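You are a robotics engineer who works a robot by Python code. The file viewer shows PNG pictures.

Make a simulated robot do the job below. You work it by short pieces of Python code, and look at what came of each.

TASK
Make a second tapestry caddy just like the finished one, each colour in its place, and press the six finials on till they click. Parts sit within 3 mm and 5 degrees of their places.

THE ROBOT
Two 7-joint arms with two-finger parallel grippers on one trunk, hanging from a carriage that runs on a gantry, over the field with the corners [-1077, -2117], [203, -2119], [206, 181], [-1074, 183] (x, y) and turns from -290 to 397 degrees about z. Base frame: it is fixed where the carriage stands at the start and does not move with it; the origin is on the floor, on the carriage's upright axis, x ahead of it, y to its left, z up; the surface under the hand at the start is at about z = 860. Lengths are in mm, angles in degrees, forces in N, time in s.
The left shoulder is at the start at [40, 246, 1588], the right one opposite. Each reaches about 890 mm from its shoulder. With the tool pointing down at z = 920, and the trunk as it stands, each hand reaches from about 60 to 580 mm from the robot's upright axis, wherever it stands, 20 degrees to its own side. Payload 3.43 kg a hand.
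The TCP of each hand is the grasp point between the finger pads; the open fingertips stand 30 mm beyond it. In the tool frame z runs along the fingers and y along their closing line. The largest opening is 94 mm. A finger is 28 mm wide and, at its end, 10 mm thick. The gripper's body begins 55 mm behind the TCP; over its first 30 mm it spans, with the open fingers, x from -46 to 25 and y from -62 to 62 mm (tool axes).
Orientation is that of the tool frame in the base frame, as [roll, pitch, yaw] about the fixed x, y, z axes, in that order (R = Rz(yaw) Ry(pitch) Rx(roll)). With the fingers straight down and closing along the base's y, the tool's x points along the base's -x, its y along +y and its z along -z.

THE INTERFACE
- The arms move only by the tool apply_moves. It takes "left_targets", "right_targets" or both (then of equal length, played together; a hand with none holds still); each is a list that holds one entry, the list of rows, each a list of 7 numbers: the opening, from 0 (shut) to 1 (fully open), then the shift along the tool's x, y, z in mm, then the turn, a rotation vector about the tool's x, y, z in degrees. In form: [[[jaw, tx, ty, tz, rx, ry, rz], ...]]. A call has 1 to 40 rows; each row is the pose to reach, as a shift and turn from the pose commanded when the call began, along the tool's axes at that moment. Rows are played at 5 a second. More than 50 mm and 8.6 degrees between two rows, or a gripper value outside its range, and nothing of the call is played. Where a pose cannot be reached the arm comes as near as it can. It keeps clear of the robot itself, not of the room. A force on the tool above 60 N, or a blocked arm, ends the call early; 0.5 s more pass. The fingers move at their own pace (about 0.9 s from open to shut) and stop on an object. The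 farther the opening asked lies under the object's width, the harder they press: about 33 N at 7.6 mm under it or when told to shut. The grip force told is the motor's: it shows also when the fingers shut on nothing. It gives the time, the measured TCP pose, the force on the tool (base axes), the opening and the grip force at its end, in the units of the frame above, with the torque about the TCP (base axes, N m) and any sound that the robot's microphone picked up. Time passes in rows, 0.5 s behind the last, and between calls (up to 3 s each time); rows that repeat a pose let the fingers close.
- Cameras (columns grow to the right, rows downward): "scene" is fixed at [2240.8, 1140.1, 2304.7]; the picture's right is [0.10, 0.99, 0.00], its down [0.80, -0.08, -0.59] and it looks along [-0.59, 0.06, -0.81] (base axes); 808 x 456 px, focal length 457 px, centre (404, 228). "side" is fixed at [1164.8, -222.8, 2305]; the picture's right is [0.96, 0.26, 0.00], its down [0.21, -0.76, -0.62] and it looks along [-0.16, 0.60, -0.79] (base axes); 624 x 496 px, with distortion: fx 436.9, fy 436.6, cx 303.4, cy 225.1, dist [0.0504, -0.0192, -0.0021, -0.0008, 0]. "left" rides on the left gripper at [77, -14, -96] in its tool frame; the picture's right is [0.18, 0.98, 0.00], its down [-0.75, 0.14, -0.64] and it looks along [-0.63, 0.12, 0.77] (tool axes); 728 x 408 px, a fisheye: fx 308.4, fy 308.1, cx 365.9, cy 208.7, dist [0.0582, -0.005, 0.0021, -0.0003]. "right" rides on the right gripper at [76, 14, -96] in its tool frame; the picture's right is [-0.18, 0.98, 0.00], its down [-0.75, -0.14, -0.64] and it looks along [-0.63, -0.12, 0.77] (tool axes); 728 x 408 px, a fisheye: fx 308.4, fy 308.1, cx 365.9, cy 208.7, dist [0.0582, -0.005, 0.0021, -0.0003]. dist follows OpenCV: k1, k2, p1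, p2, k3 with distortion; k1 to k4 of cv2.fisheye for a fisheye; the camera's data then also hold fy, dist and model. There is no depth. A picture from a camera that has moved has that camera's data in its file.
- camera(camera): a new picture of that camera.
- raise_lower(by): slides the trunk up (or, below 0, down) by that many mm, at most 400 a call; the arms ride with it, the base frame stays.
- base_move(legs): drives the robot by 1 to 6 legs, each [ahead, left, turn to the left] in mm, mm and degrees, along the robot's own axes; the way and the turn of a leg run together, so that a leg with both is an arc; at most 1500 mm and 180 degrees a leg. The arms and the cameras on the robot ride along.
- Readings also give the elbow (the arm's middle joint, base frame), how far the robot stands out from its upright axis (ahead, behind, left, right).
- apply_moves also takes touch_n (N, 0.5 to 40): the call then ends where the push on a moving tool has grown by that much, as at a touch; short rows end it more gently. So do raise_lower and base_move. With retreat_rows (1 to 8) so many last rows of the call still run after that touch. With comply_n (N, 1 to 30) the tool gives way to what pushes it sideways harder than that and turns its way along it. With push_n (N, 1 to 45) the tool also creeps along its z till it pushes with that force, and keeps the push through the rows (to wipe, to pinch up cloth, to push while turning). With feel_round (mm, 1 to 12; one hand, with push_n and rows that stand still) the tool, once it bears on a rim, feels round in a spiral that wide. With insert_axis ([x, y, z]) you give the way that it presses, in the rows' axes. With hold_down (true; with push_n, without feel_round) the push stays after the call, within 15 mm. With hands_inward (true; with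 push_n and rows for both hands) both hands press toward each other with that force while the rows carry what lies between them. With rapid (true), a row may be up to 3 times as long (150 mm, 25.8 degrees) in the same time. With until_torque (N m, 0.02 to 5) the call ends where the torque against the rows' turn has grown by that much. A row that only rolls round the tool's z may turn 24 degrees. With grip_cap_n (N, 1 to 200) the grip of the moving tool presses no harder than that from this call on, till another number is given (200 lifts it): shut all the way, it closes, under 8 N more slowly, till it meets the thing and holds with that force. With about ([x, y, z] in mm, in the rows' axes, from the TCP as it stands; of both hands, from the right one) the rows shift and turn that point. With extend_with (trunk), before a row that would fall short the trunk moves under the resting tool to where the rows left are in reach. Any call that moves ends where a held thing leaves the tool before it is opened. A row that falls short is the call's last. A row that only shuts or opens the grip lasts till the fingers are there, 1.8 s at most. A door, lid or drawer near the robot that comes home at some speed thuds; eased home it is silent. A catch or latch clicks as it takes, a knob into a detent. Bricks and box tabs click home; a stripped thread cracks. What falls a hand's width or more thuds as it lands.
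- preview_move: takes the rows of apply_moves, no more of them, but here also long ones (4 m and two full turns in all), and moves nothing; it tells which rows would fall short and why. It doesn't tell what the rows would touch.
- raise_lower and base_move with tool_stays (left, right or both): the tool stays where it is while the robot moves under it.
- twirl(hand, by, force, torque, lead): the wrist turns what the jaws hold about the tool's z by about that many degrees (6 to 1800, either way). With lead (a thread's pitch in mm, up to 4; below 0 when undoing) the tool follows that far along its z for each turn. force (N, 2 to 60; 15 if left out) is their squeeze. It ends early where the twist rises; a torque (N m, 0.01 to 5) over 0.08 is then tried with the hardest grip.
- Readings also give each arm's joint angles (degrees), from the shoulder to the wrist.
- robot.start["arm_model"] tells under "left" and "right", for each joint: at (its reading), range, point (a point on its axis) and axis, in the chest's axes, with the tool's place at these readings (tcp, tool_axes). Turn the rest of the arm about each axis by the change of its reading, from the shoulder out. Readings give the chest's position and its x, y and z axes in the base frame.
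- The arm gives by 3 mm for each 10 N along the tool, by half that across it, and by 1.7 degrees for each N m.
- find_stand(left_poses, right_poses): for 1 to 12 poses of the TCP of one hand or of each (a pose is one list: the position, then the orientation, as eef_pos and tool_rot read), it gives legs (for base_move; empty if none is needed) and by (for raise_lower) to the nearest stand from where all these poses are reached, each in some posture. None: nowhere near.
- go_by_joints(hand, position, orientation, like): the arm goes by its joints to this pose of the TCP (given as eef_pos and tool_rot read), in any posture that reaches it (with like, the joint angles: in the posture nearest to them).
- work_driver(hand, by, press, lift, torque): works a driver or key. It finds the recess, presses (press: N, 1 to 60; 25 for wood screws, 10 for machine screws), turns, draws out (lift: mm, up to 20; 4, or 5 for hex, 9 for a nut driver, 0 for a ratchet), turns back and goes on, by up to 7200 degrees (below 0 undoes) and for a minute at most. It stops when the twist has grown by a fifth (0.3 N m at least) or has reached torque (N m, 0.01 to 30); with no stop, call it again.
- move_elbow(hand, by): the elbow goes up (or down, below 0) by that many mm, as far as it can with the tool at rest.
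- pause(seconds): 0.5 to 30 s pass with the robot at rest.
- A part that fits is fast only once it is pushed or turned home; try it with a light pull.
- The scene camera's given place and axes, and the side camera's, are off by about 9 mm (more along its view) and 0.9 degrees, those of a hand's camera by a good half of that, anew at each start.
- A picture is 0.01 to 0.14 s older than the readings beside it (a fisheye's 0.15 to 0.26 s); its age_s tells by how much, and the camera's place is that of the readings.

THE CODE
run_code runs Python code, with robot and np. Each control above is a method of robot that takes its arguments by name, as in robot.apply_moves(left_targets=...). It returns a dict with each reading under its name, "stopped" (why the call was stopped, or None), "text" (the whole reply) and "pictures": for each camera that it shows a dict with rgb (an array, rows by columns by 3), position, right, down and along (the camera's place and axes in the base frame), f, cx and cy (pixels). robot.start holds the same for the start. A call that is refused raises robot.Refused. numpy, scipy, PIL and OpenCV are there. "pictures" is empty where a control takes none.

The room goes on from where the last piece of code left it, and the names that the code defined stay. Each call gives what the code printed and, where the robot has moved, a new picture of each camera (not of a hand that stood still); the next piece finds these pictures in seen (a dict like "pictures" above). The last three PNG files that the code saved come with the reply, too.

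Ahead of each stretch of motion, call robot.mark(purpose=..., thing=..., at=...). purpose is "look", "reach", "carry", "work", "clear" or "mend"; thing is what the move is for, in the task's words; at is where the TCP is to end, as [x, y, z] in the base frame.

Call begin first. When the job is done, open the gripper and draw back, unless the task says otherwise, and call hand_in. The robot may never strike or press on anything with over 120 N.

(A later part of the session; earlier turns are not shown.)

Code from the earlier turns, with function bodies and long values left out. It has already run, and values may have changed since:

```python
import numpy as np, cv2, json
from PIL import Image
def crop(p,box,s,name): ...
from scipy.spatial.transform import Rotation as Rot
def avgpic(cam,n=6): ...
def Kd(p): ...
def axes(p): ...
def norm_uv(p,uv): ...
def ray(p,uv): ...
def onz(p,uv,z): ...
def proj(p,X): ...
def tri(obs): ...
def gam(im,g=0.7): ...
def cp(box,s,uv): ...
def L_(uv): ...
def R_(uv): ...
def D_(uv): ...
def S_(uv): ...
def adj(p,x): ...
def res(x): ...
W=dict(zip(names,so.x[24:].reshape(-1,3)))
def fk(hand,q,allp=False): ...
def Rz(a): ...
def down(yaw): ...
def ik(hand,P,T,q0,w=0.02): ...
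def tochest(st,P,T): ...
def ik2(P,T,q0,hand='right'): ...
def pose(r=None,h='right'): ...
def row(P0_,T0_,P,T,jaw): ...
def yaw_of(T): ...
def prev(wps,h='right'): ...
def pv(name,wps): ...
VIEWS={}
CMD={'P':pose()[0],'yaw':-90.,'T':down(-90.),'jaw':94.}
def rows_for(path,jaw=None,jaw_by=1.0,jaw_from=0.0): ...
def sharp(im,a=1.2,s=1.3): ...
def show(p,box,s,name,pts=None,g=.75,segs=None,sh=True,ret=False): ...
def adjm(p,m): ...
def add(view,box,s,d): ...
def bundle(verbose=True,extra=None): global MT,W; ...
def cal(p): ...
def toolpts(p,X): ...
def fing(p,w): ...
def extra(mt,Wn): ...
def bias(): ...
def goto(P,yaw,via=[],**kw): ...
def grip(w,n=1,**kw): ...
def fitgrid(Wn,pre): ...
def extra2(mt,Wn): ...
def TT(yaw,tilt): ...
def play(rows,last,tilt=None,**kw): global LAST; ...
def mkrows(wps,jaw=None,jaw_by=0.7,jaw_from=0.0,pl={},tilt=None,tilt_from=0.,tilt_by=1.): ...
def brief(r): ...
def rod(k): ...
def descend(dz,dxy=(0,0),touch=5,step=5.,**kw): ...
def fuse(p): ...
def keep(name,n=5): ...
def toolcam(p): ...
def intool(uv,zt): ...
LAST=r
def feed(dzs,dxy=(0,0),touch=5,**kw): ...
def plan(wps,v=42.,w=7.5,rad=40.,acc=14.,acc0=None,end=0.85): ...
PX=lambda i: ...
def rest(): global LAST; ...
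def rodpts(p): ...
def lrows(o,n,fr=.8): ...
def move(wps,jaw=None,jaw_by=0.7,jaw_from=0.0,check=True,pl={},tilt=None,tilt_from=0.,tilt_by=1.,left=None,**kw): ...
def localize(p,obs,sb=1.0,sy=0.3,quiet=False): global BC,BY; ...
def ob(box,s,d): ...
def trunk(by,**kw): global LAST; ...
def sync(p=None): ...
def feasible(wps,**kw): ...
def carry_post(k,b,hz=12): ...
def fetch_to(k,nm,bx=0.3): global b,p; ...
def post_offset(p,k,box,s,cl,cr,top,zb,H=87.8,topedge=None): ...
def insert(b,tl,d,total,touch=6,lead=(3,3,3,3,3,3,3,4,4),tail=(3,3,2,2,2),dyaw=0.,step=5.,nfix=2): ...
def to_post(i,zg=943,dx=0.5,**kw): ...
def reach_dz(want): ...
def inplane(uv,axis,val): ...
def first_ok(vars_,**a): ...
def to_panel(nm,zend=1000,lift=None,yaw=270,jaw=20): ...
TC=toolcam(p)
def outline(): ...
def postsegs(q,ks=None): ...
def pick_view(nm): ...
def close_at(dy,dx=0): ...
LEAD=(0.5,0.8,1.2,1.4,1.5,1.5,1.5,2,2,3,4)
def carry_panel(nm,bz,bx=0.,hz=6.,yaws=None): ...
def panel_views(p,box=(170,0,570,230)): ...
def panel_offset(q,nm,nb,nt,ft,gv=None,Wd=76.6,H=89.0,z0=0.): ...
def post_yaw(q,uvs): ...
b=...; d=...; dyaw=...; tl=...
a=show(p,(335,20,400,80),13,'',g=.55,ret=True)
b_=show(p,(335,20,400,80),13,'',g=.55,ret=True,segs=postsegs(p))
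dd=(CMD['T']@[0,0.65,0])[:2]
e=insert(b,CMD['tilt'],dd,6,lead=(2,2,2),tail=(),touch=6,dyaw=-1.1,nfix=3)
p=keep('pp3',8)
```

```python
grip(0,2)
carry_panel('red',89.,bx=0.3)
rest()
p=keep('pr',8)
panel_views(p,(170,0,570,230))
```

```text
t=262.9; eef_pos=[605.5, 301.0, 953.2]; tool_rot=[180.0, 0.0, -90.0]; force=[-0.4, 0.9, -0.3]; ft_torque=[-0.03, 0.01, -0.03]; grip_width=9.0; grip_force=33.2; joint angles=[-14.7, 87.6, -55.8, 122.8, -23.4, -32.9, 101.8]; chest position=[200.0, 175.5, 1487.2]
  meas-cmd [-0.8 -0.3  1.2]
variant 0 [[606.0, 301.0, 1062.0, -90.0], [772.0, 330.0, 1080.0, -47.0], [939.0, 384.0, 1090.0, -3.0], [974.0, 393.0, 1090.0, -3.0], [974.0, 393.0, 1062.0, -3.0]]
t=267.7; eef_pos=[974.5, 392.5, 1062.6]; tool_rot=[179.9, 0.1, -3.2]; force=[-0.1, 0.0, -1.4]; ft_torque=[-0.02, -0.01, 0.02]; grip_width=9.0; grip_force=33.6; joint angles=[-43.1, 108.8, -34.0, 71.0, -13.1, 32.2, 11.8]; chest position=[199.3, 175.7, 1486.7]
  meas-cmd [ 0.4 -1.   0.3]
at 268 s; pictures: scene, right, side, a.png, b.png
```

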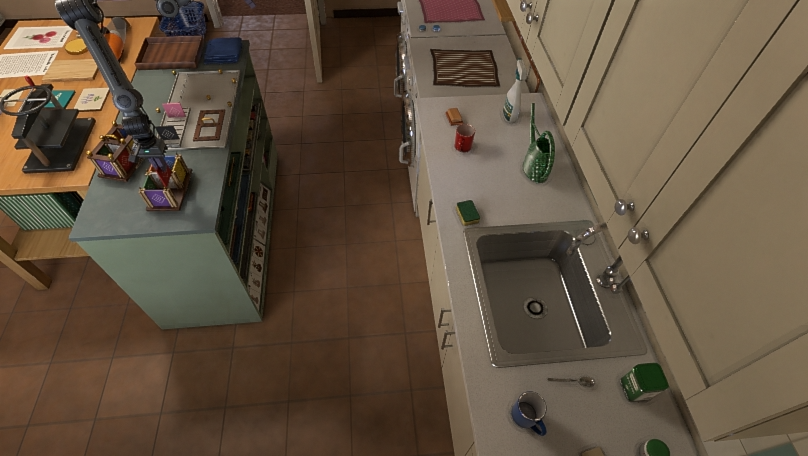

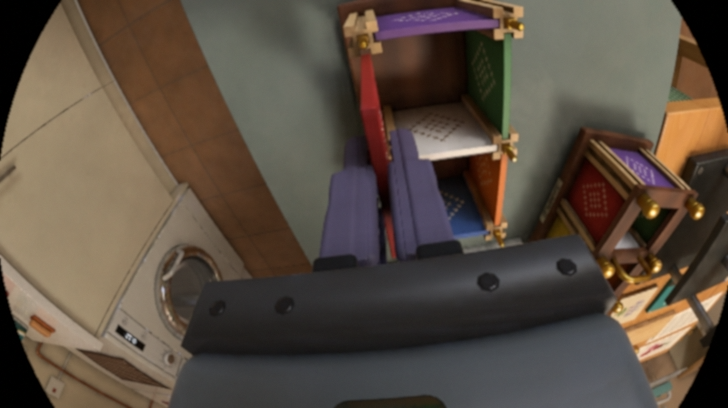

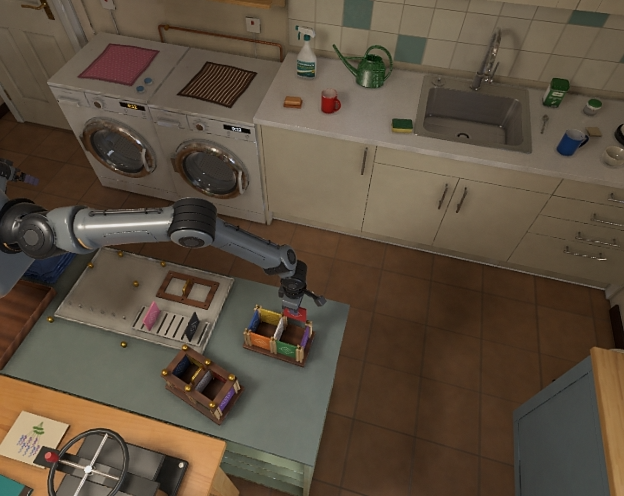

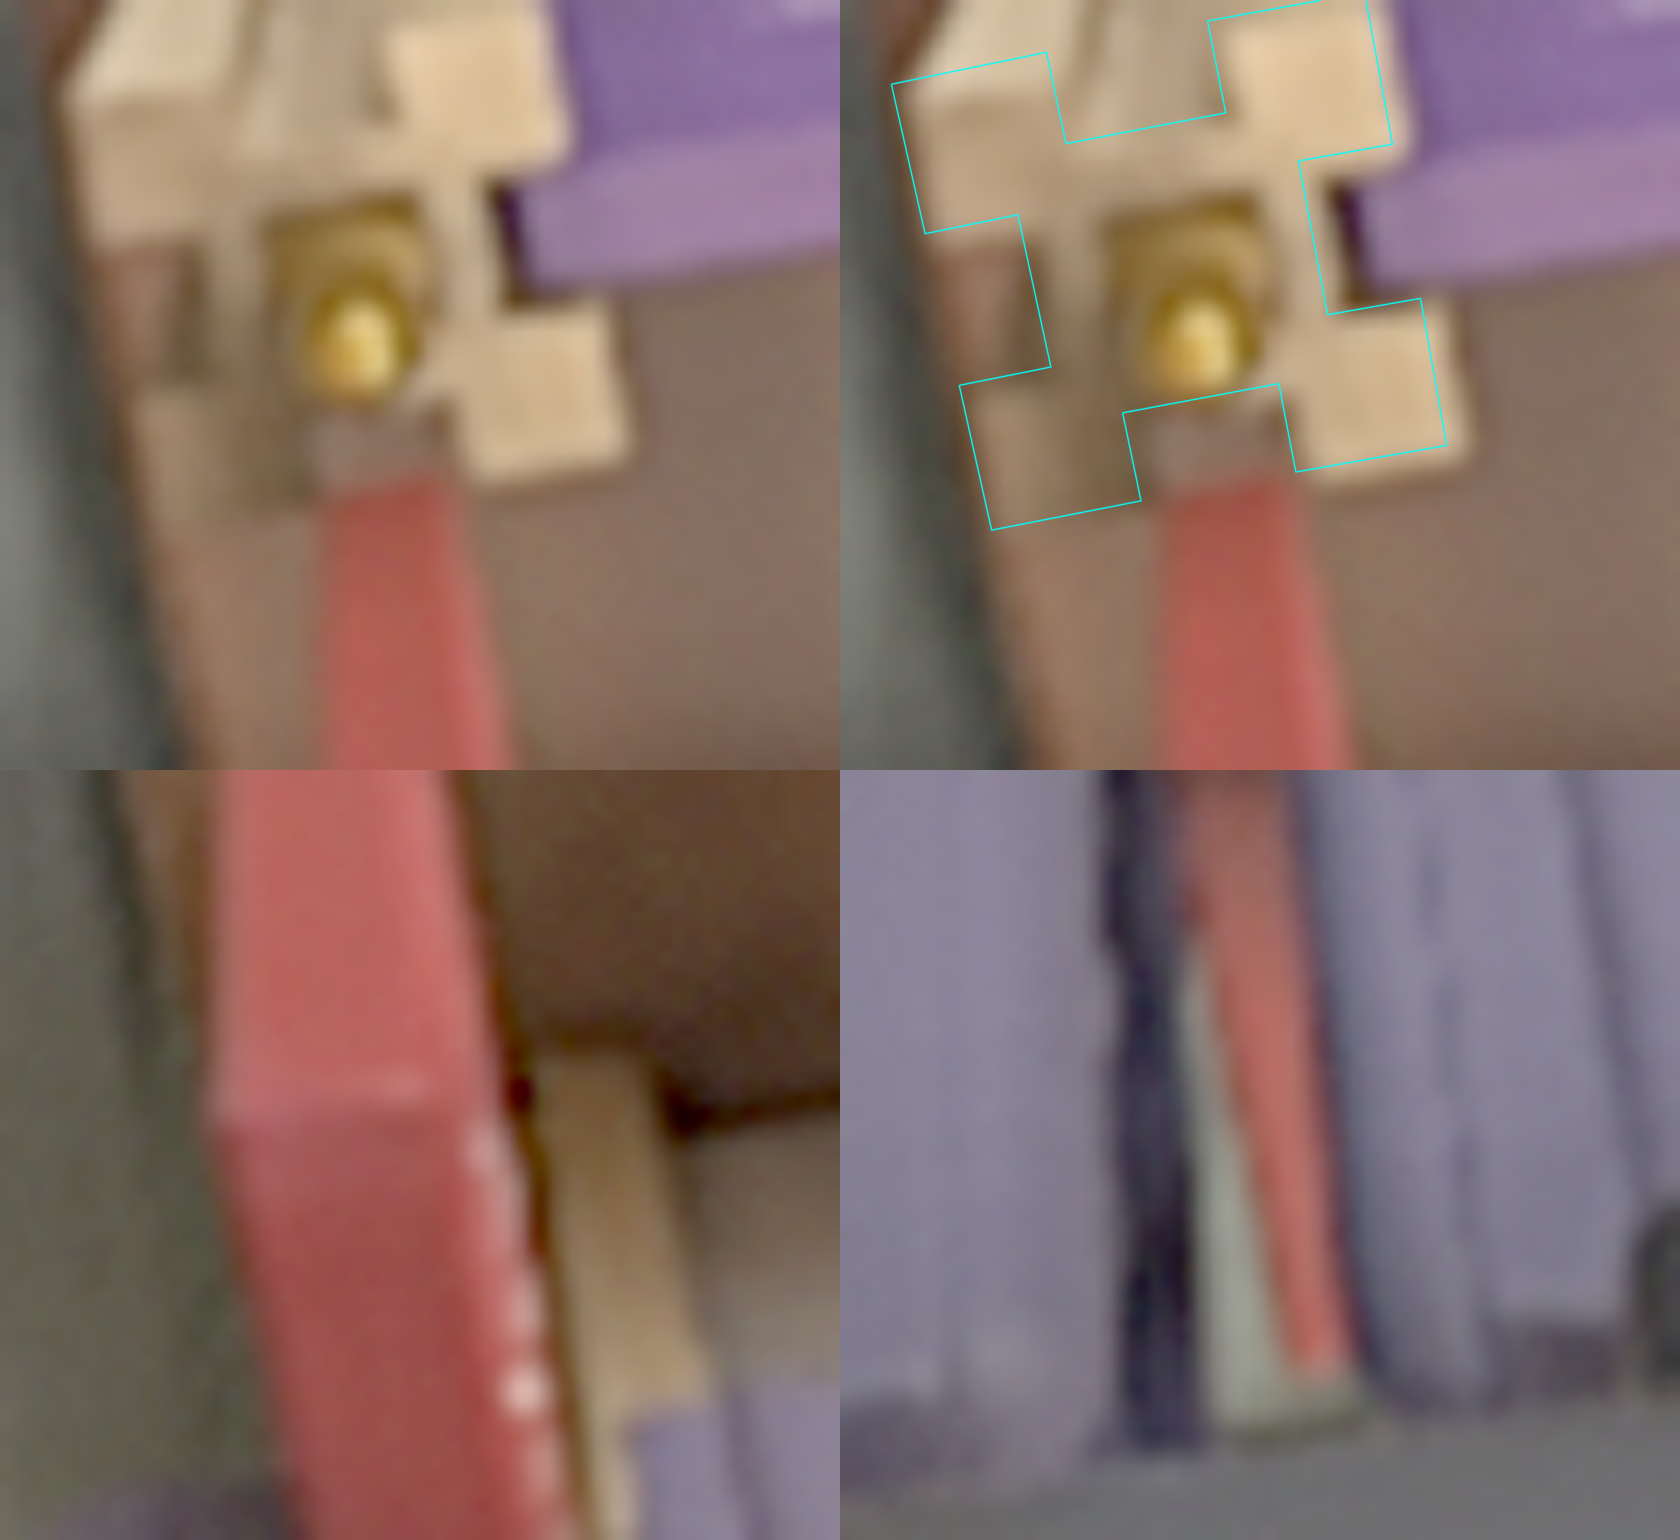

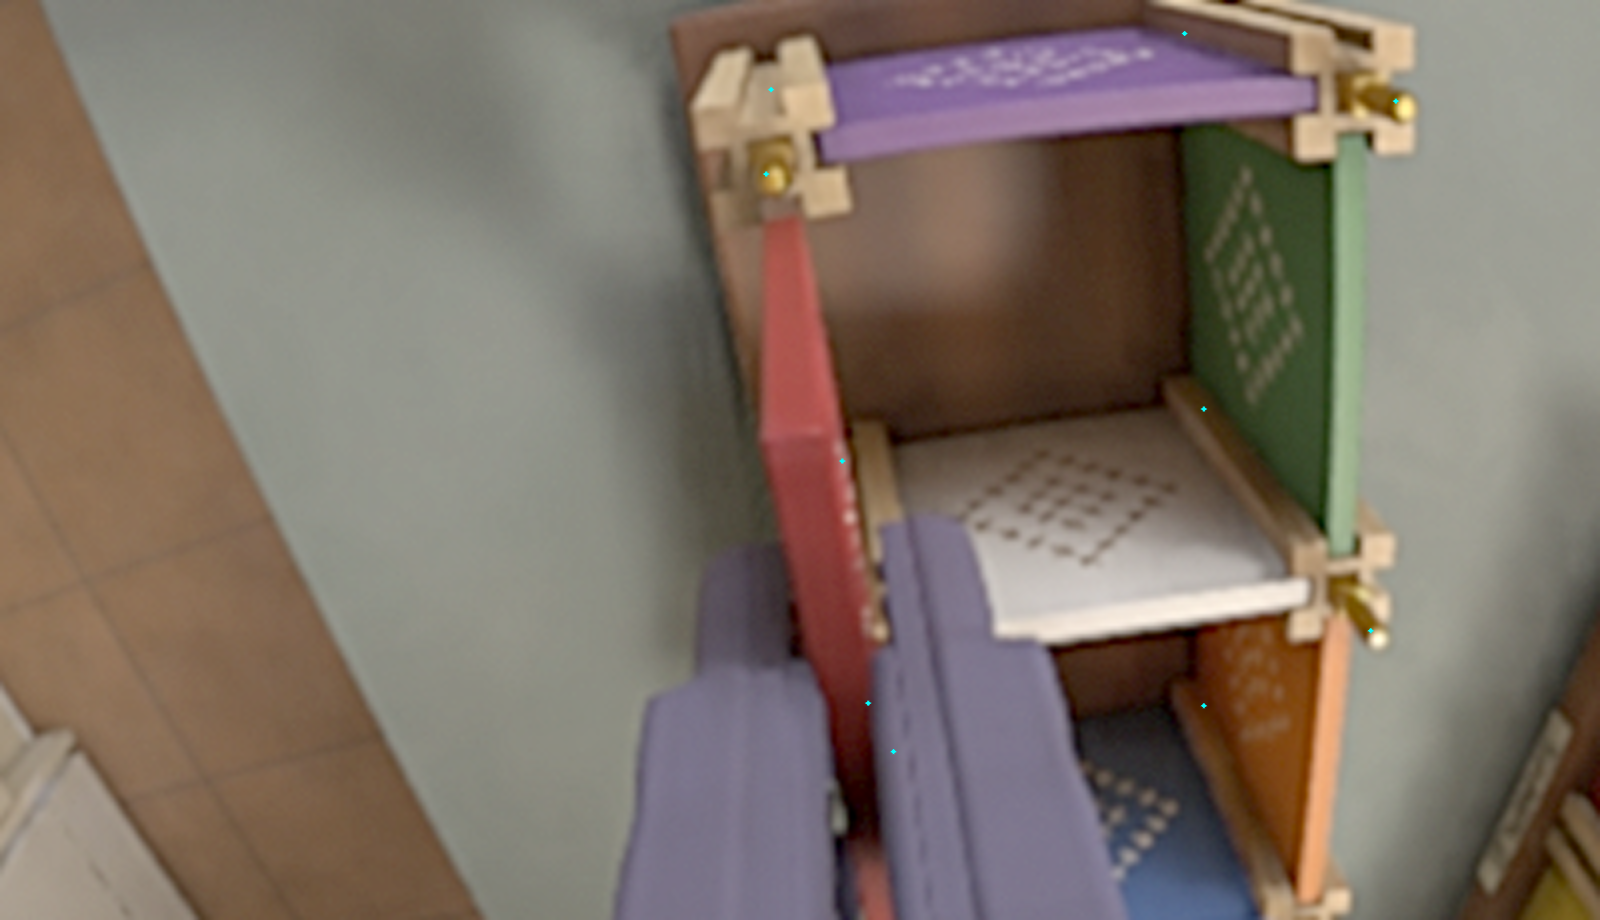

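```python
box=(170,0,570,230)
q=localize(p,ob(box,4,{'tx2y1':(772,176),'tx2y0':(1403,105),'tx1y0':(1377,636)}),sb=2)
b,tl,d,dyaw,zb=panel_offset(q,'red',[(322,498),(452,470)],[(212,1122),(470,1092)],(1288,1385),gv=[(305,420),(448,398)],z0=1.5)
print(b,tl,d,dyaw,zb)
print(reach_dz(zb-876.5+4))
```

```text
pose fix [ 0.01  0.01 -0.2   0.02 -0.01  0.  ] base shift [-0.6  -0.81 -0.04] -> [926.5 350.1] -3.1 resid px [ 0.3  0.1 -0.1  0.  -0.4 -0.5]
in hand [-0.67  0.8   0.93  0.92 -0.04  0.    5.68] res 2.3 
 panel near [37.57 -0.63 89.94] far [-39.03  -0.63  89.89] 
 groove near [39.93 -0.31 94.96] far [-38.07  -0.27  95.14]
 groove near, seen [39.89 -0.66 94.96]
 shift in tool [1.65 0.23 0.  ] turn 0.21 tilt [-0.92  0.04  0.  ] gap 5.0
[-0.7275166  -0.63428844 89.91682372] [-0.9249409   0.03578325  0.        ] [ 1.63029072 -0.31739104] 0.20571760387508653 972.4367832841722
99.93678328417218
at 268 s; pictures: scene, side
```

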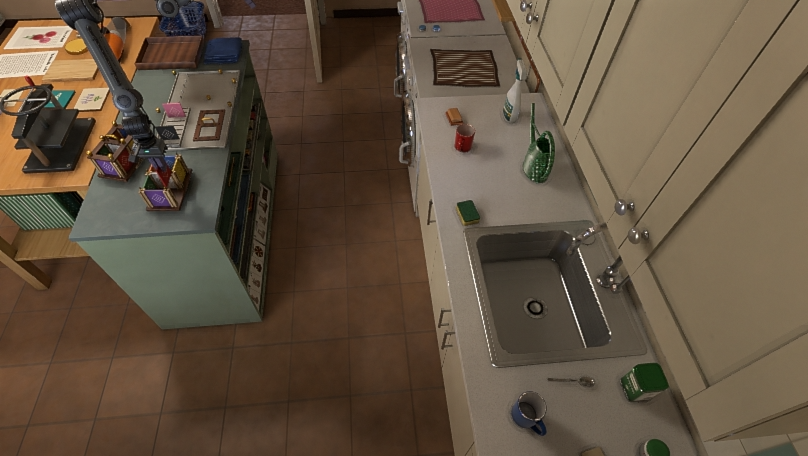

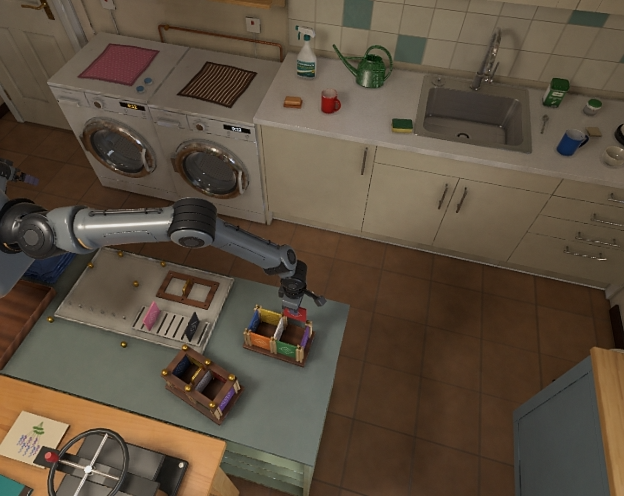

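```python
insert(b,np.r_[tl[:2]*.8,0],d,zb-876.5+4,lead=LEAD,touch=4.5,dyaw=dyaw*.7)
rest()
p=keep('pr2',6)
show(p,(100,0,728,300),2,'a.png',g=.6)
```

```text
t=276.2; eef_pos=[975.7, 394.4, 966.6]; tool_rot=[179.4, 0.2, -3.1]; force=[-0.9, 0.2, 0.6]; ft_torque=[-0.01, -0.03, -0.02]; grip_width=9.0; grip_force=32.8; joint angles=[13.2, 74.7, -47.6, 40.8, -56.2, 13.7, -33.7]; chest position=[200.8, 176.4, 1486.3]
  >> stopped in row 30 (right hand): the force on the tool changed by as much as was asked; the commanded pose now lies on the row's line, as far along as the tool got ["stopped in row 30 (right hand): the force on the tool changed by as much as was asked; the commanded pose now lies on the row's line, as far along as the tool got"]
  (command reset to the measured place; was off by [-0.   0.1  4.2] )
lower end now [974.6 394.1 876.7]
at 277 s; pictures: scene, right, side, a.png
```

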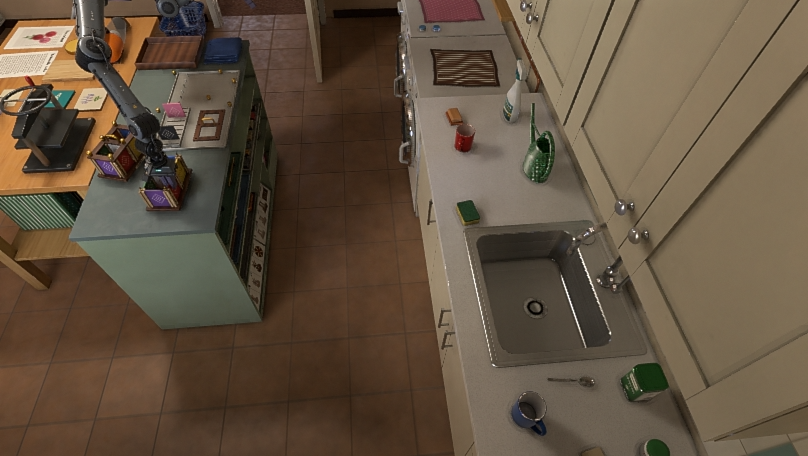

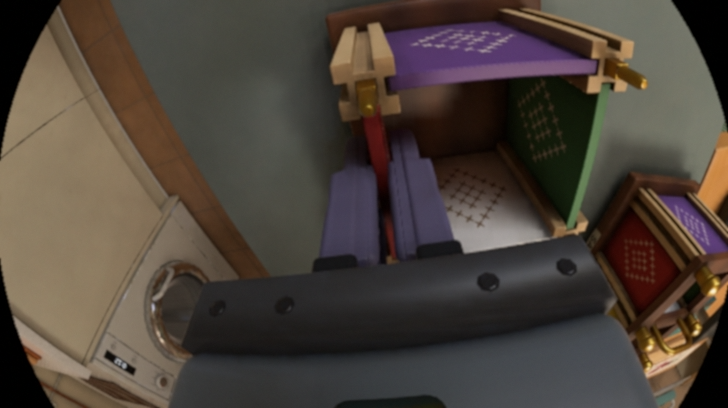

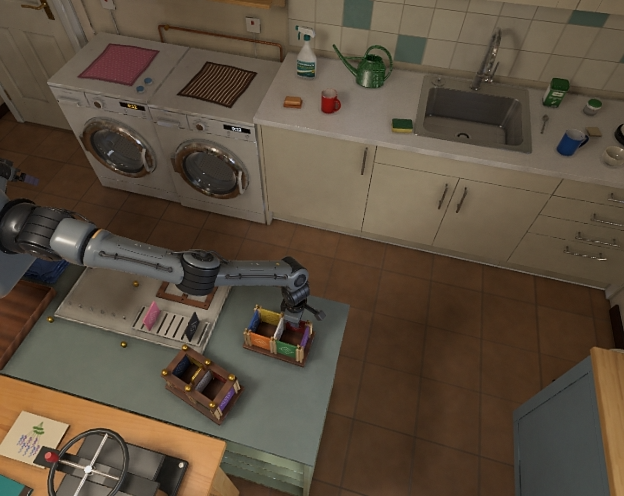

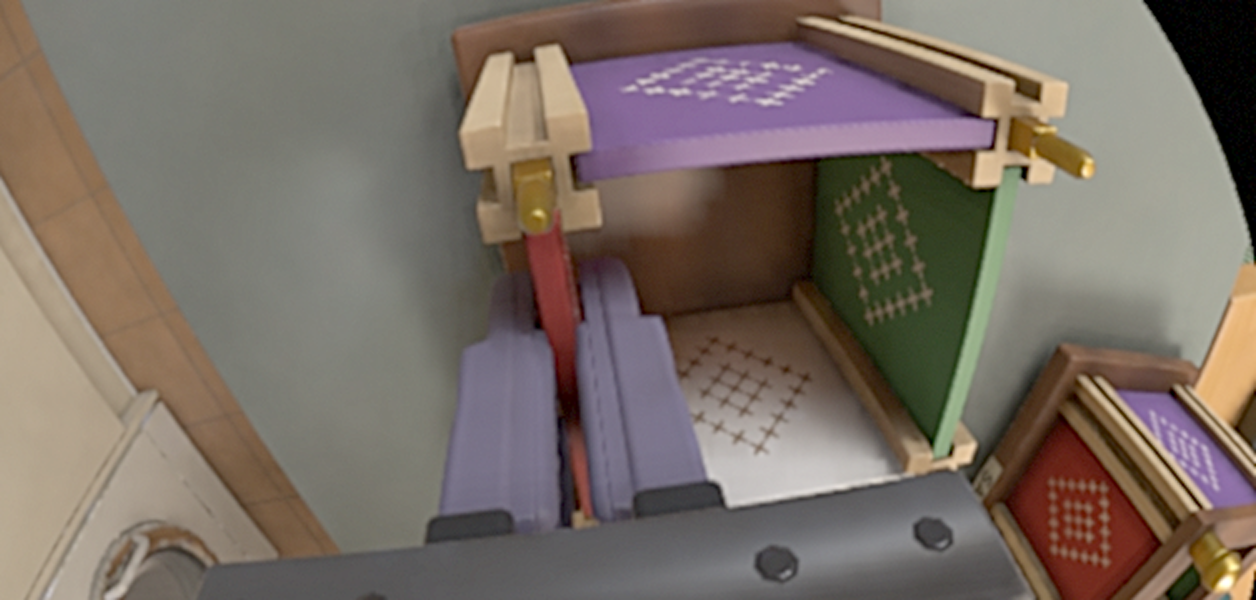

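```python
X=np.array([541.4,450.6,890.])
for k,v in VIEWS.items():
    try:
        q=cal(v);c=(X-q['position'])@axes(q).T;uv=proj(q,X)[0]
        if c[2]>0 and 20<uv[0]<710 and 10<uv[1]<400: print(k,uv.round(),np.linalg.norm(c).round(),v['P'].round(),round(yaw_of(v['T'])))
    except Exception as e: print(k,e)
print([k for k in W])
```

```text
start [634.  77.] 615.0 [ 463.   24. 1215.] -180
h5 [541. 217.] 374.0 [ 373.  288. 1030.] 180
g5o [571. 264.] 332.0 [377. 285. 957.] -180
g5 [571. 264.] 332.0 [376. 285. 957.] -180
g4o [564. 298.] 357.0 [335. 286. 944.] -180
g4 [564. 298.] 357.0 [335. 286. 944.] -180
g3o [554. 318.] 391.0 [293. 286. 942.] -180
g2o [545. 334.] 427.0 [251. 286. 944.] -180
g1o [537. 348.] 467.0 [205. 286. 944.] 180
g0o [530. 359.] 504.0 [165. 285. 944.] -180
hg [523. 228.] 329.0 [667. 300. 999.] -90
ggo [539. 265.] 299.0 [664. 302. 951.] -90
gg [539. 265.] 299.0 [664. 302. 951.] -90
owhite [443. 281.] 277.0 [574. 301. 951.] -90
pw [687. 121.] 494.0 [ 928.  352. 1062.] -93
oblue [411. 286.] 276.0 [546. 301. 951.] -90
pb [641. 124.] 426.0 [ 837.  357. 1061.] -93
pb2 [694. 166.] 375.0 [837. 355. 966.] -93
oyellow [377. 287.] 276.0 [517. 303. 952.] -90
py [391. 300.] 502.0 [ 884.  399. 1063.] -3
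py2 [393. 357.] 458.0 [885. 399. 966.] -3
oorange [284. 296.] 303.0 [426. 302. 954.] -90
po [336. 307.] 520.0 [ 881.  307. 1064.] -3
po2 [331. 362.] 475.0 [880. 308. 968.] -3
opurple [313. 296.] 291.0 [456. 301. 951.] -90
ored [476. 274.] 283.0 [605. 301. 953.] -90
pr [396. 326.] 579.0 [ 973.  393. 1063.] -3
pr2 [399. 376.] 543.0 [975. 394. 967.] -3
['fA', 'fB', 'fC', 'fD', 'fE', 'fF', 'h00', 'h01', 'h10', 'h11', 'h20', 'h21', 'p0', 'p1', 'p2', 'p3', 'p4', 'p5', 'or0', 'or1', 'pu0', 'pu1', 'ye0', 'ye1', 're0', 're1', 'gr0', 'gr1', 'mx0y0', 'mx0y1', 'mx1y0', 'mx1y1', 'mx2y0', 'mx2y1', 'rfx0y0', 'rtx0y0', 'rfx0y1', 'rtx0y1', 'rfx1y0', 'rtx1y0', 'rfx1y1', 'rtx1y1', 'rfx2y0', 'rtx2y0', 'rfx2y1', 'rtx2y1']
at 277 s; pictures: none, as the robot has not moved
```

```python
def crop_at(v,X,hw,hh,s,g=.6,pts=None):
    q=cal(v);u=proj(q,X)[0];x0=int(np.clip(u[0]-hw,0,728-2*hw));y0=int(np.clip(u[1]-hh,0,408-2*hh));box=(x0,y0,x0+2*hw,y0+2*hh)
    return show(v,box,s,'',g=g,ret=True,pts=None if pts is None else proj(q,pts)),box
ims=[];BX={}
for k in ['h5','g5','g4','hg']:
    im,BX[k]=crop_at(VIEWS[k],X,70,55,6);ims.append(im)
Image.fromarray(np.vstack([np.hstack(ims[:2]),np.hstack(ims[2:])])).save('a.png');print(BX)
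for k in W:
    if k[0] in 'fh': print(k,np.round(W[k],1))
```

```text
{'h5': (471, 161, 611, 271), 'g5': (501, 209, 641, 319), 'g4': (494, 242, 634, 352), 'hg': (453, 172, 593, 282)}
fA [146.  447.5 880.1]
fB [227.4 523.7 878.5]
fC [406.1 525.7 879.7]
fD [349.9 420.2 879.1]
fE [134.7 215.8 875.5]
fF [425.3 199.6 872.7]
h00 [451.6 405.7 871.3]
h01 [451.4 495.7 871.3]
h10 [541.6 405.8 871.3]
h11 [541.4 495.8 871.3]
h20 [631.6 406.  871.3]
h21 [631.4 496.  871.4]
at 277 s; pictures: a.png
```

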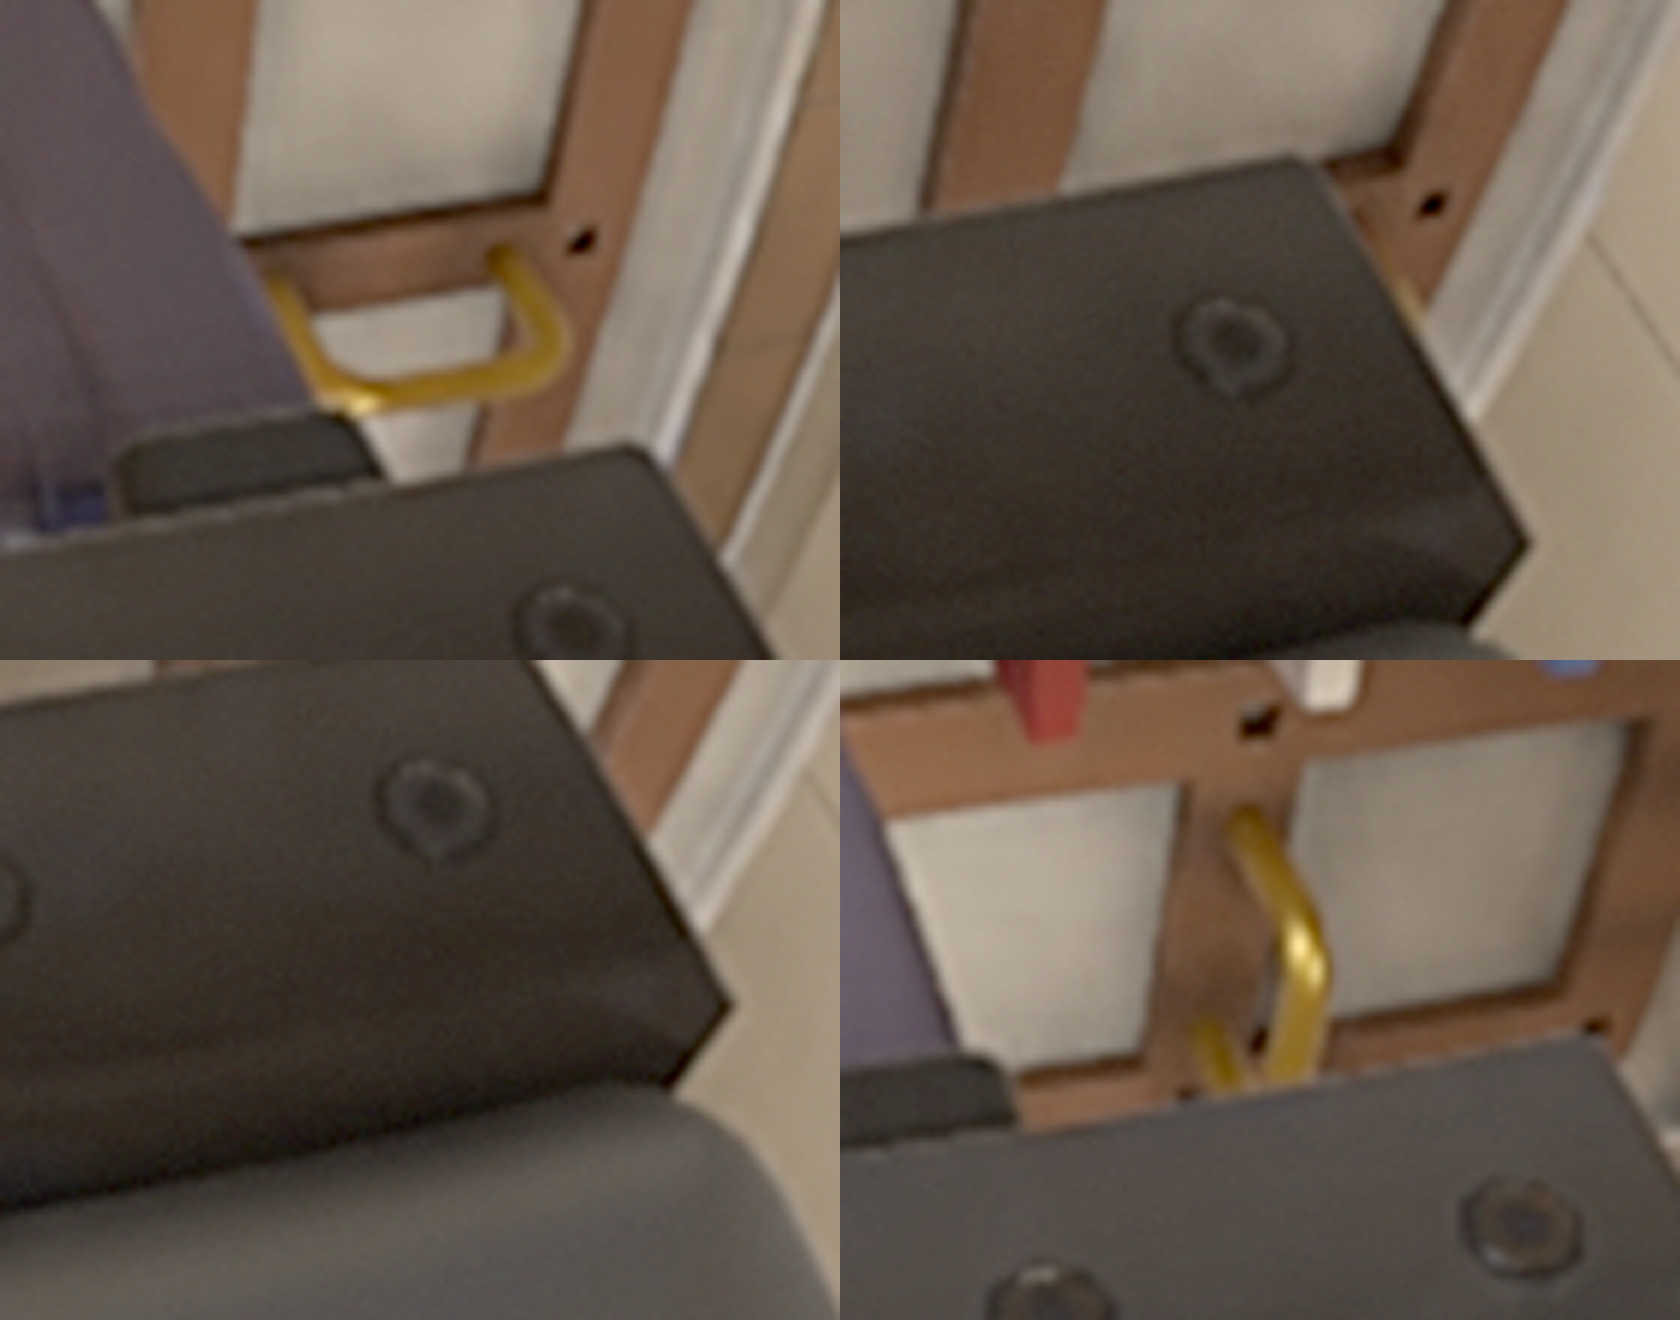

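```python
def onx(p,uv,x):
    d=ray(p,uv);return p['position']+d*((x-p['position'][0])/d[:,0])[:,None]
q=cal(VIEWS['h5'])
for nm,uv in dict(hole=(582,240),foot1=(503,257),foot0=(277,287),bend1=(552,325),corner1=(548,358),top1=(505,381),mid=(430,390),top0=(365,398),bend0=(315,370)).items():
    print(nm,onx(q,[cp(BX['h5'],6,uv)],541.5)[0].round(1))
q=cal(VIEWS['hg'])
for nm,uv in dict(hole=(1258,722),foot0=(1243,820),bend0=(1292,905),corner=(1303,950),top=(1300,1020),top2=(1292,1075),foot1=(1210,1030)).items():
    print(nm,onx(q,[cp(BX['hg'],6,(uv[0]-840,uv[1]-660))],541.5)[0].round(1))
```

```text
hole [541.5 496.1 870.7]
foot1 [541.5 477.  871.8]
foot0 [541.5 427.8 870.1]
bend1 [541.5 477.7 892.5]
corner1 [541.5 472.6 900.8]
top1 [541.5 461.5 904.6]
mid [541.5 446.1 903.6]
top0 [541.5 433.1 902.8]
bend0 [541.5 426.5 893.8]
hole [541.5 407.  870.6]
foot0 [541.5 427.3 870.8]
bend0 [541.5 427.2 892.6]
corner [541.5 431.1 898.9]
top [541.5 442.9 902.9]
top2 [541.5 454.1 904.6]
foot1 [541.5 475.6 872.8]
at 277 s; pictures: none, as the robot has not moved
```

```python
sync(p)
robot.mark(purpose="clear",thing="red panel",at=[976,394,1035])
grip(20)
c=CMD['P'].copy();y0=CMD['yaw']
robot.mark(purpose="reach",thing="top frame's handle",at=[541.5,451,918])
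V=[]
for yv in (425,460,390):
    for f in (.55,.75,.35):
        V.append(([(c[0],c[1],1040,y0),(770,yv,1035,y0+(-90-y0)*f),(590,451,1000,-90),(541.8,451,965,-90),(541.8,451,917,-90)],dict(v=46,rad=[22,60,30,18],acc=9,acc0=14)))
a=dict(jaw=28,tilt=[0,0,0],tilt_from=.15,tilt_by=.6,jaw_from=.2)
wps,pl=first_ok(V,**a);move(wps,pl=pl,**a)
rest()
g0=keep('oframe',8)
show(g0,(130,20,630,290),3,'a.png',g=.6,pts=proj(cal(g0),[W[k] for k in W if k[0]=='h']))
```

```text
t=277.5; eef_pos=[975.8, 394.4, 966.6]; tool_rot=[179.4, 0.2, -3.1]; force=[-0.5, 1.0, -0.1]; ft_torque=[0.04, 0.0, 0.0]; grip_width=20.1; grip_force=0.0; joint angles=[13.2, 74.7, -47.7, 40.8, -56.2, 13.7, -33.7]; chest position=[200.8, 176.4, 1486.3]
  meas-cmd [ 0.9  0.8 -0.5]
variant 0 [[975.0, 394.0, 1040.0, -3.0], [770.0, 425.0, 1035.0, -51.0], [590.0, 451.0, 1000.0, -90.0], [542.0, 451.0, 965.0, -90.0], [542.0, 451.0, 917.0, -90.0]]
t=281.7; eef_pos=[541.9, 450.5, 917.4]; tool_rot=[-180.0, -0.2, -89.7]; force=[0.4, 0.7, 0.5]; ft_torque=[-0.02, 0.01, -0.01]; grip_width=28.0; grip_force=0.0; joint angles=[9.0, 61.2, -50.4, 105.5, -58.2, -37.6, 109.7]; chest position=[200.7, 176.4, 1486.3]
  meas-cmd [ 0.1 -0.5  0.4]
at 282 s; pictures: scene, right, side, a.png
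```

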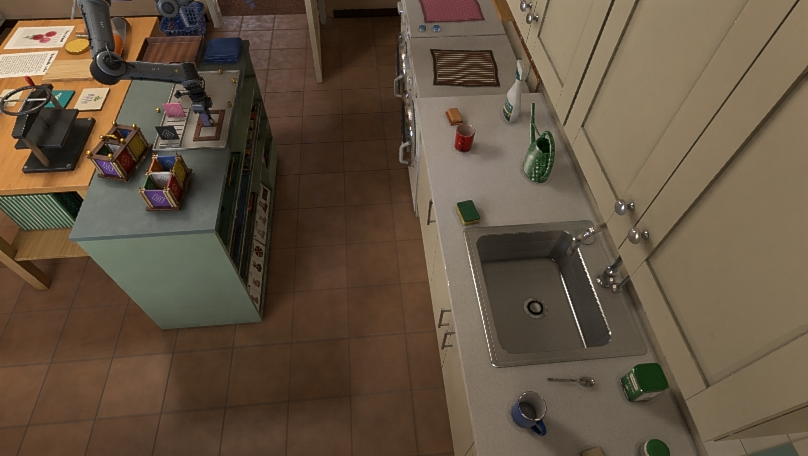

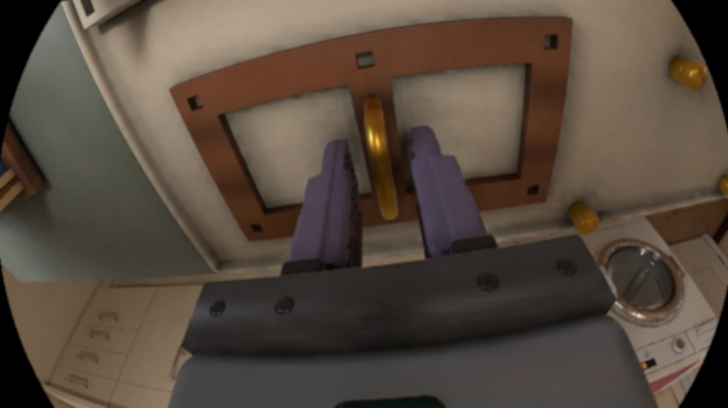

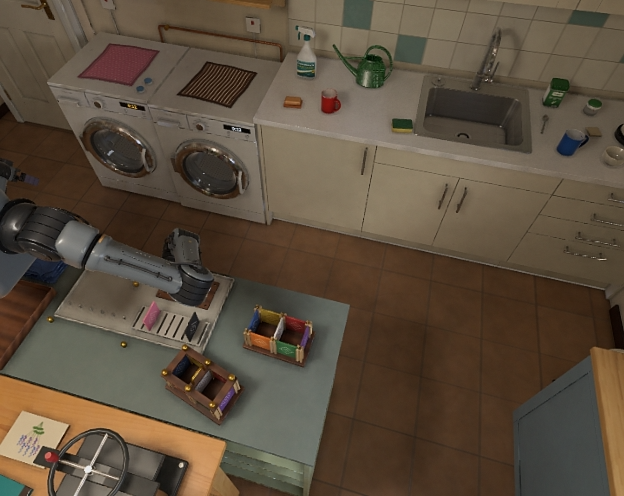

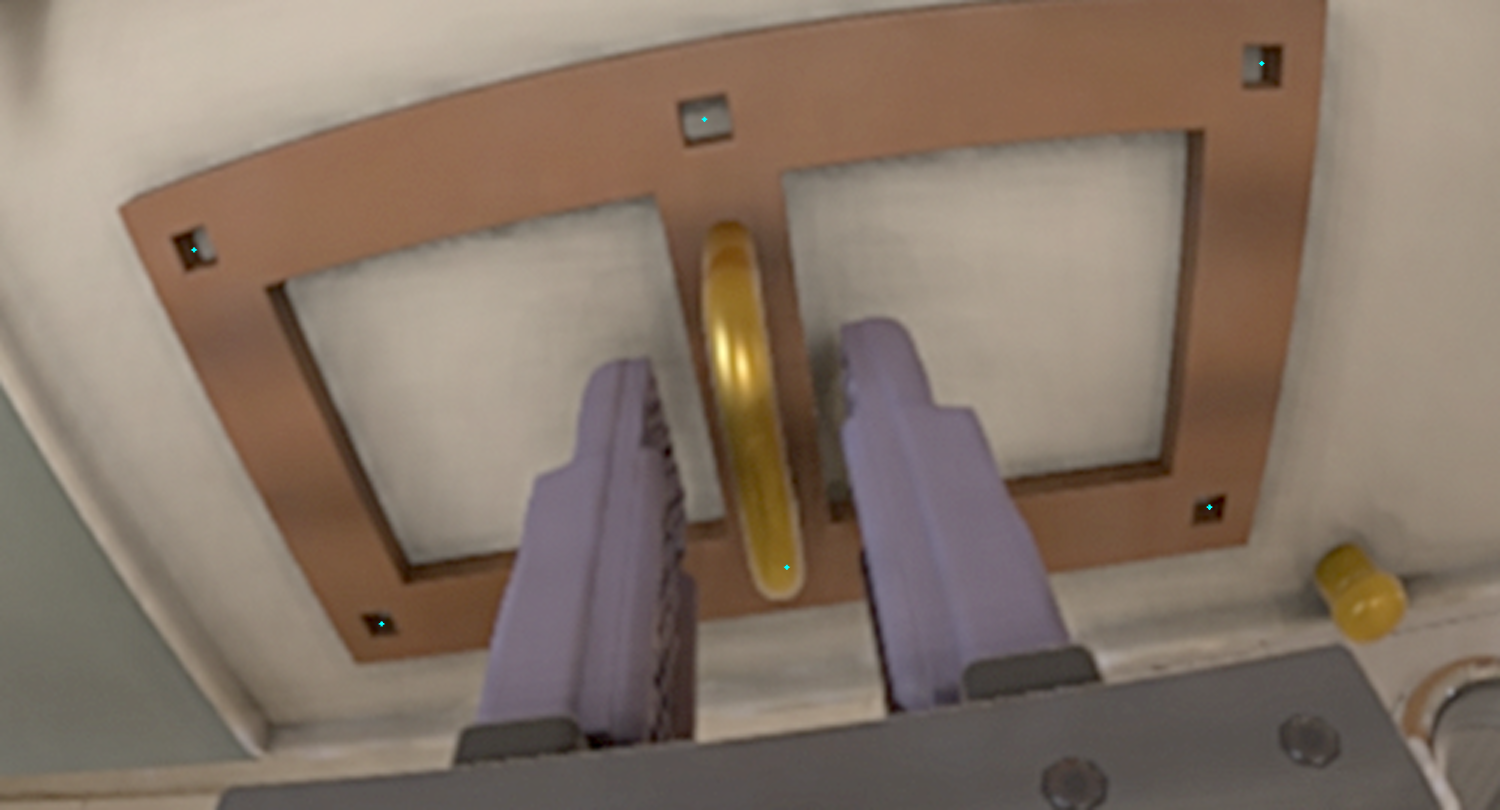

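```python
HT={'x2y0':(45,-90),'x1y0':(45,0),'x0y0':(45,90),'x2y1':(-45,-90),'x1y1':(-45,0),'x0y1':(-45,90)}
def hole_views(p,x=np.r_[0,0,46,0,0,0],name='a.png',ks=('x2y0','x1y0','x0y0','x2y1','x0y1'),ov=False,hs=3.6):
    Rm=Rot.from_rotvec(np.radians(x[3:6])).as_matrix();ims=[];B={}
    for k in ks:
        c=np.r_[HT[k],0];u=proj(TC,Rm@c+x[:3])[0];x0=int(u[0])-14;y0=int(u[1])-14;B[k]=(x0,y0,x0+30,y0+30)
        sq=proj(TC,(c+np.array([(1,1,0),(1,-1,0),(-1,-1,0),(-1,1,0),(1,1,0)])*hs)@Rm.T+x[:3])
        ims.append(show(p,B[k],16,'',g=.55,ret=True,segs=[sq] if ov else None))
    while len(ims)<6: ims.append(np.zeros_like(ims[0]))
    Image.fromarray(np.vstack([np.hstack(ims[:3]),np.hstack(ims[3:])])).save(name);return B
B0=hole_views(g0)
hole_views(g0,np.r_[-.2,.3,46,0,0,.3],'b.png',ov=True)
```

```text
at 282 s; pictures: a.png, b.png
```

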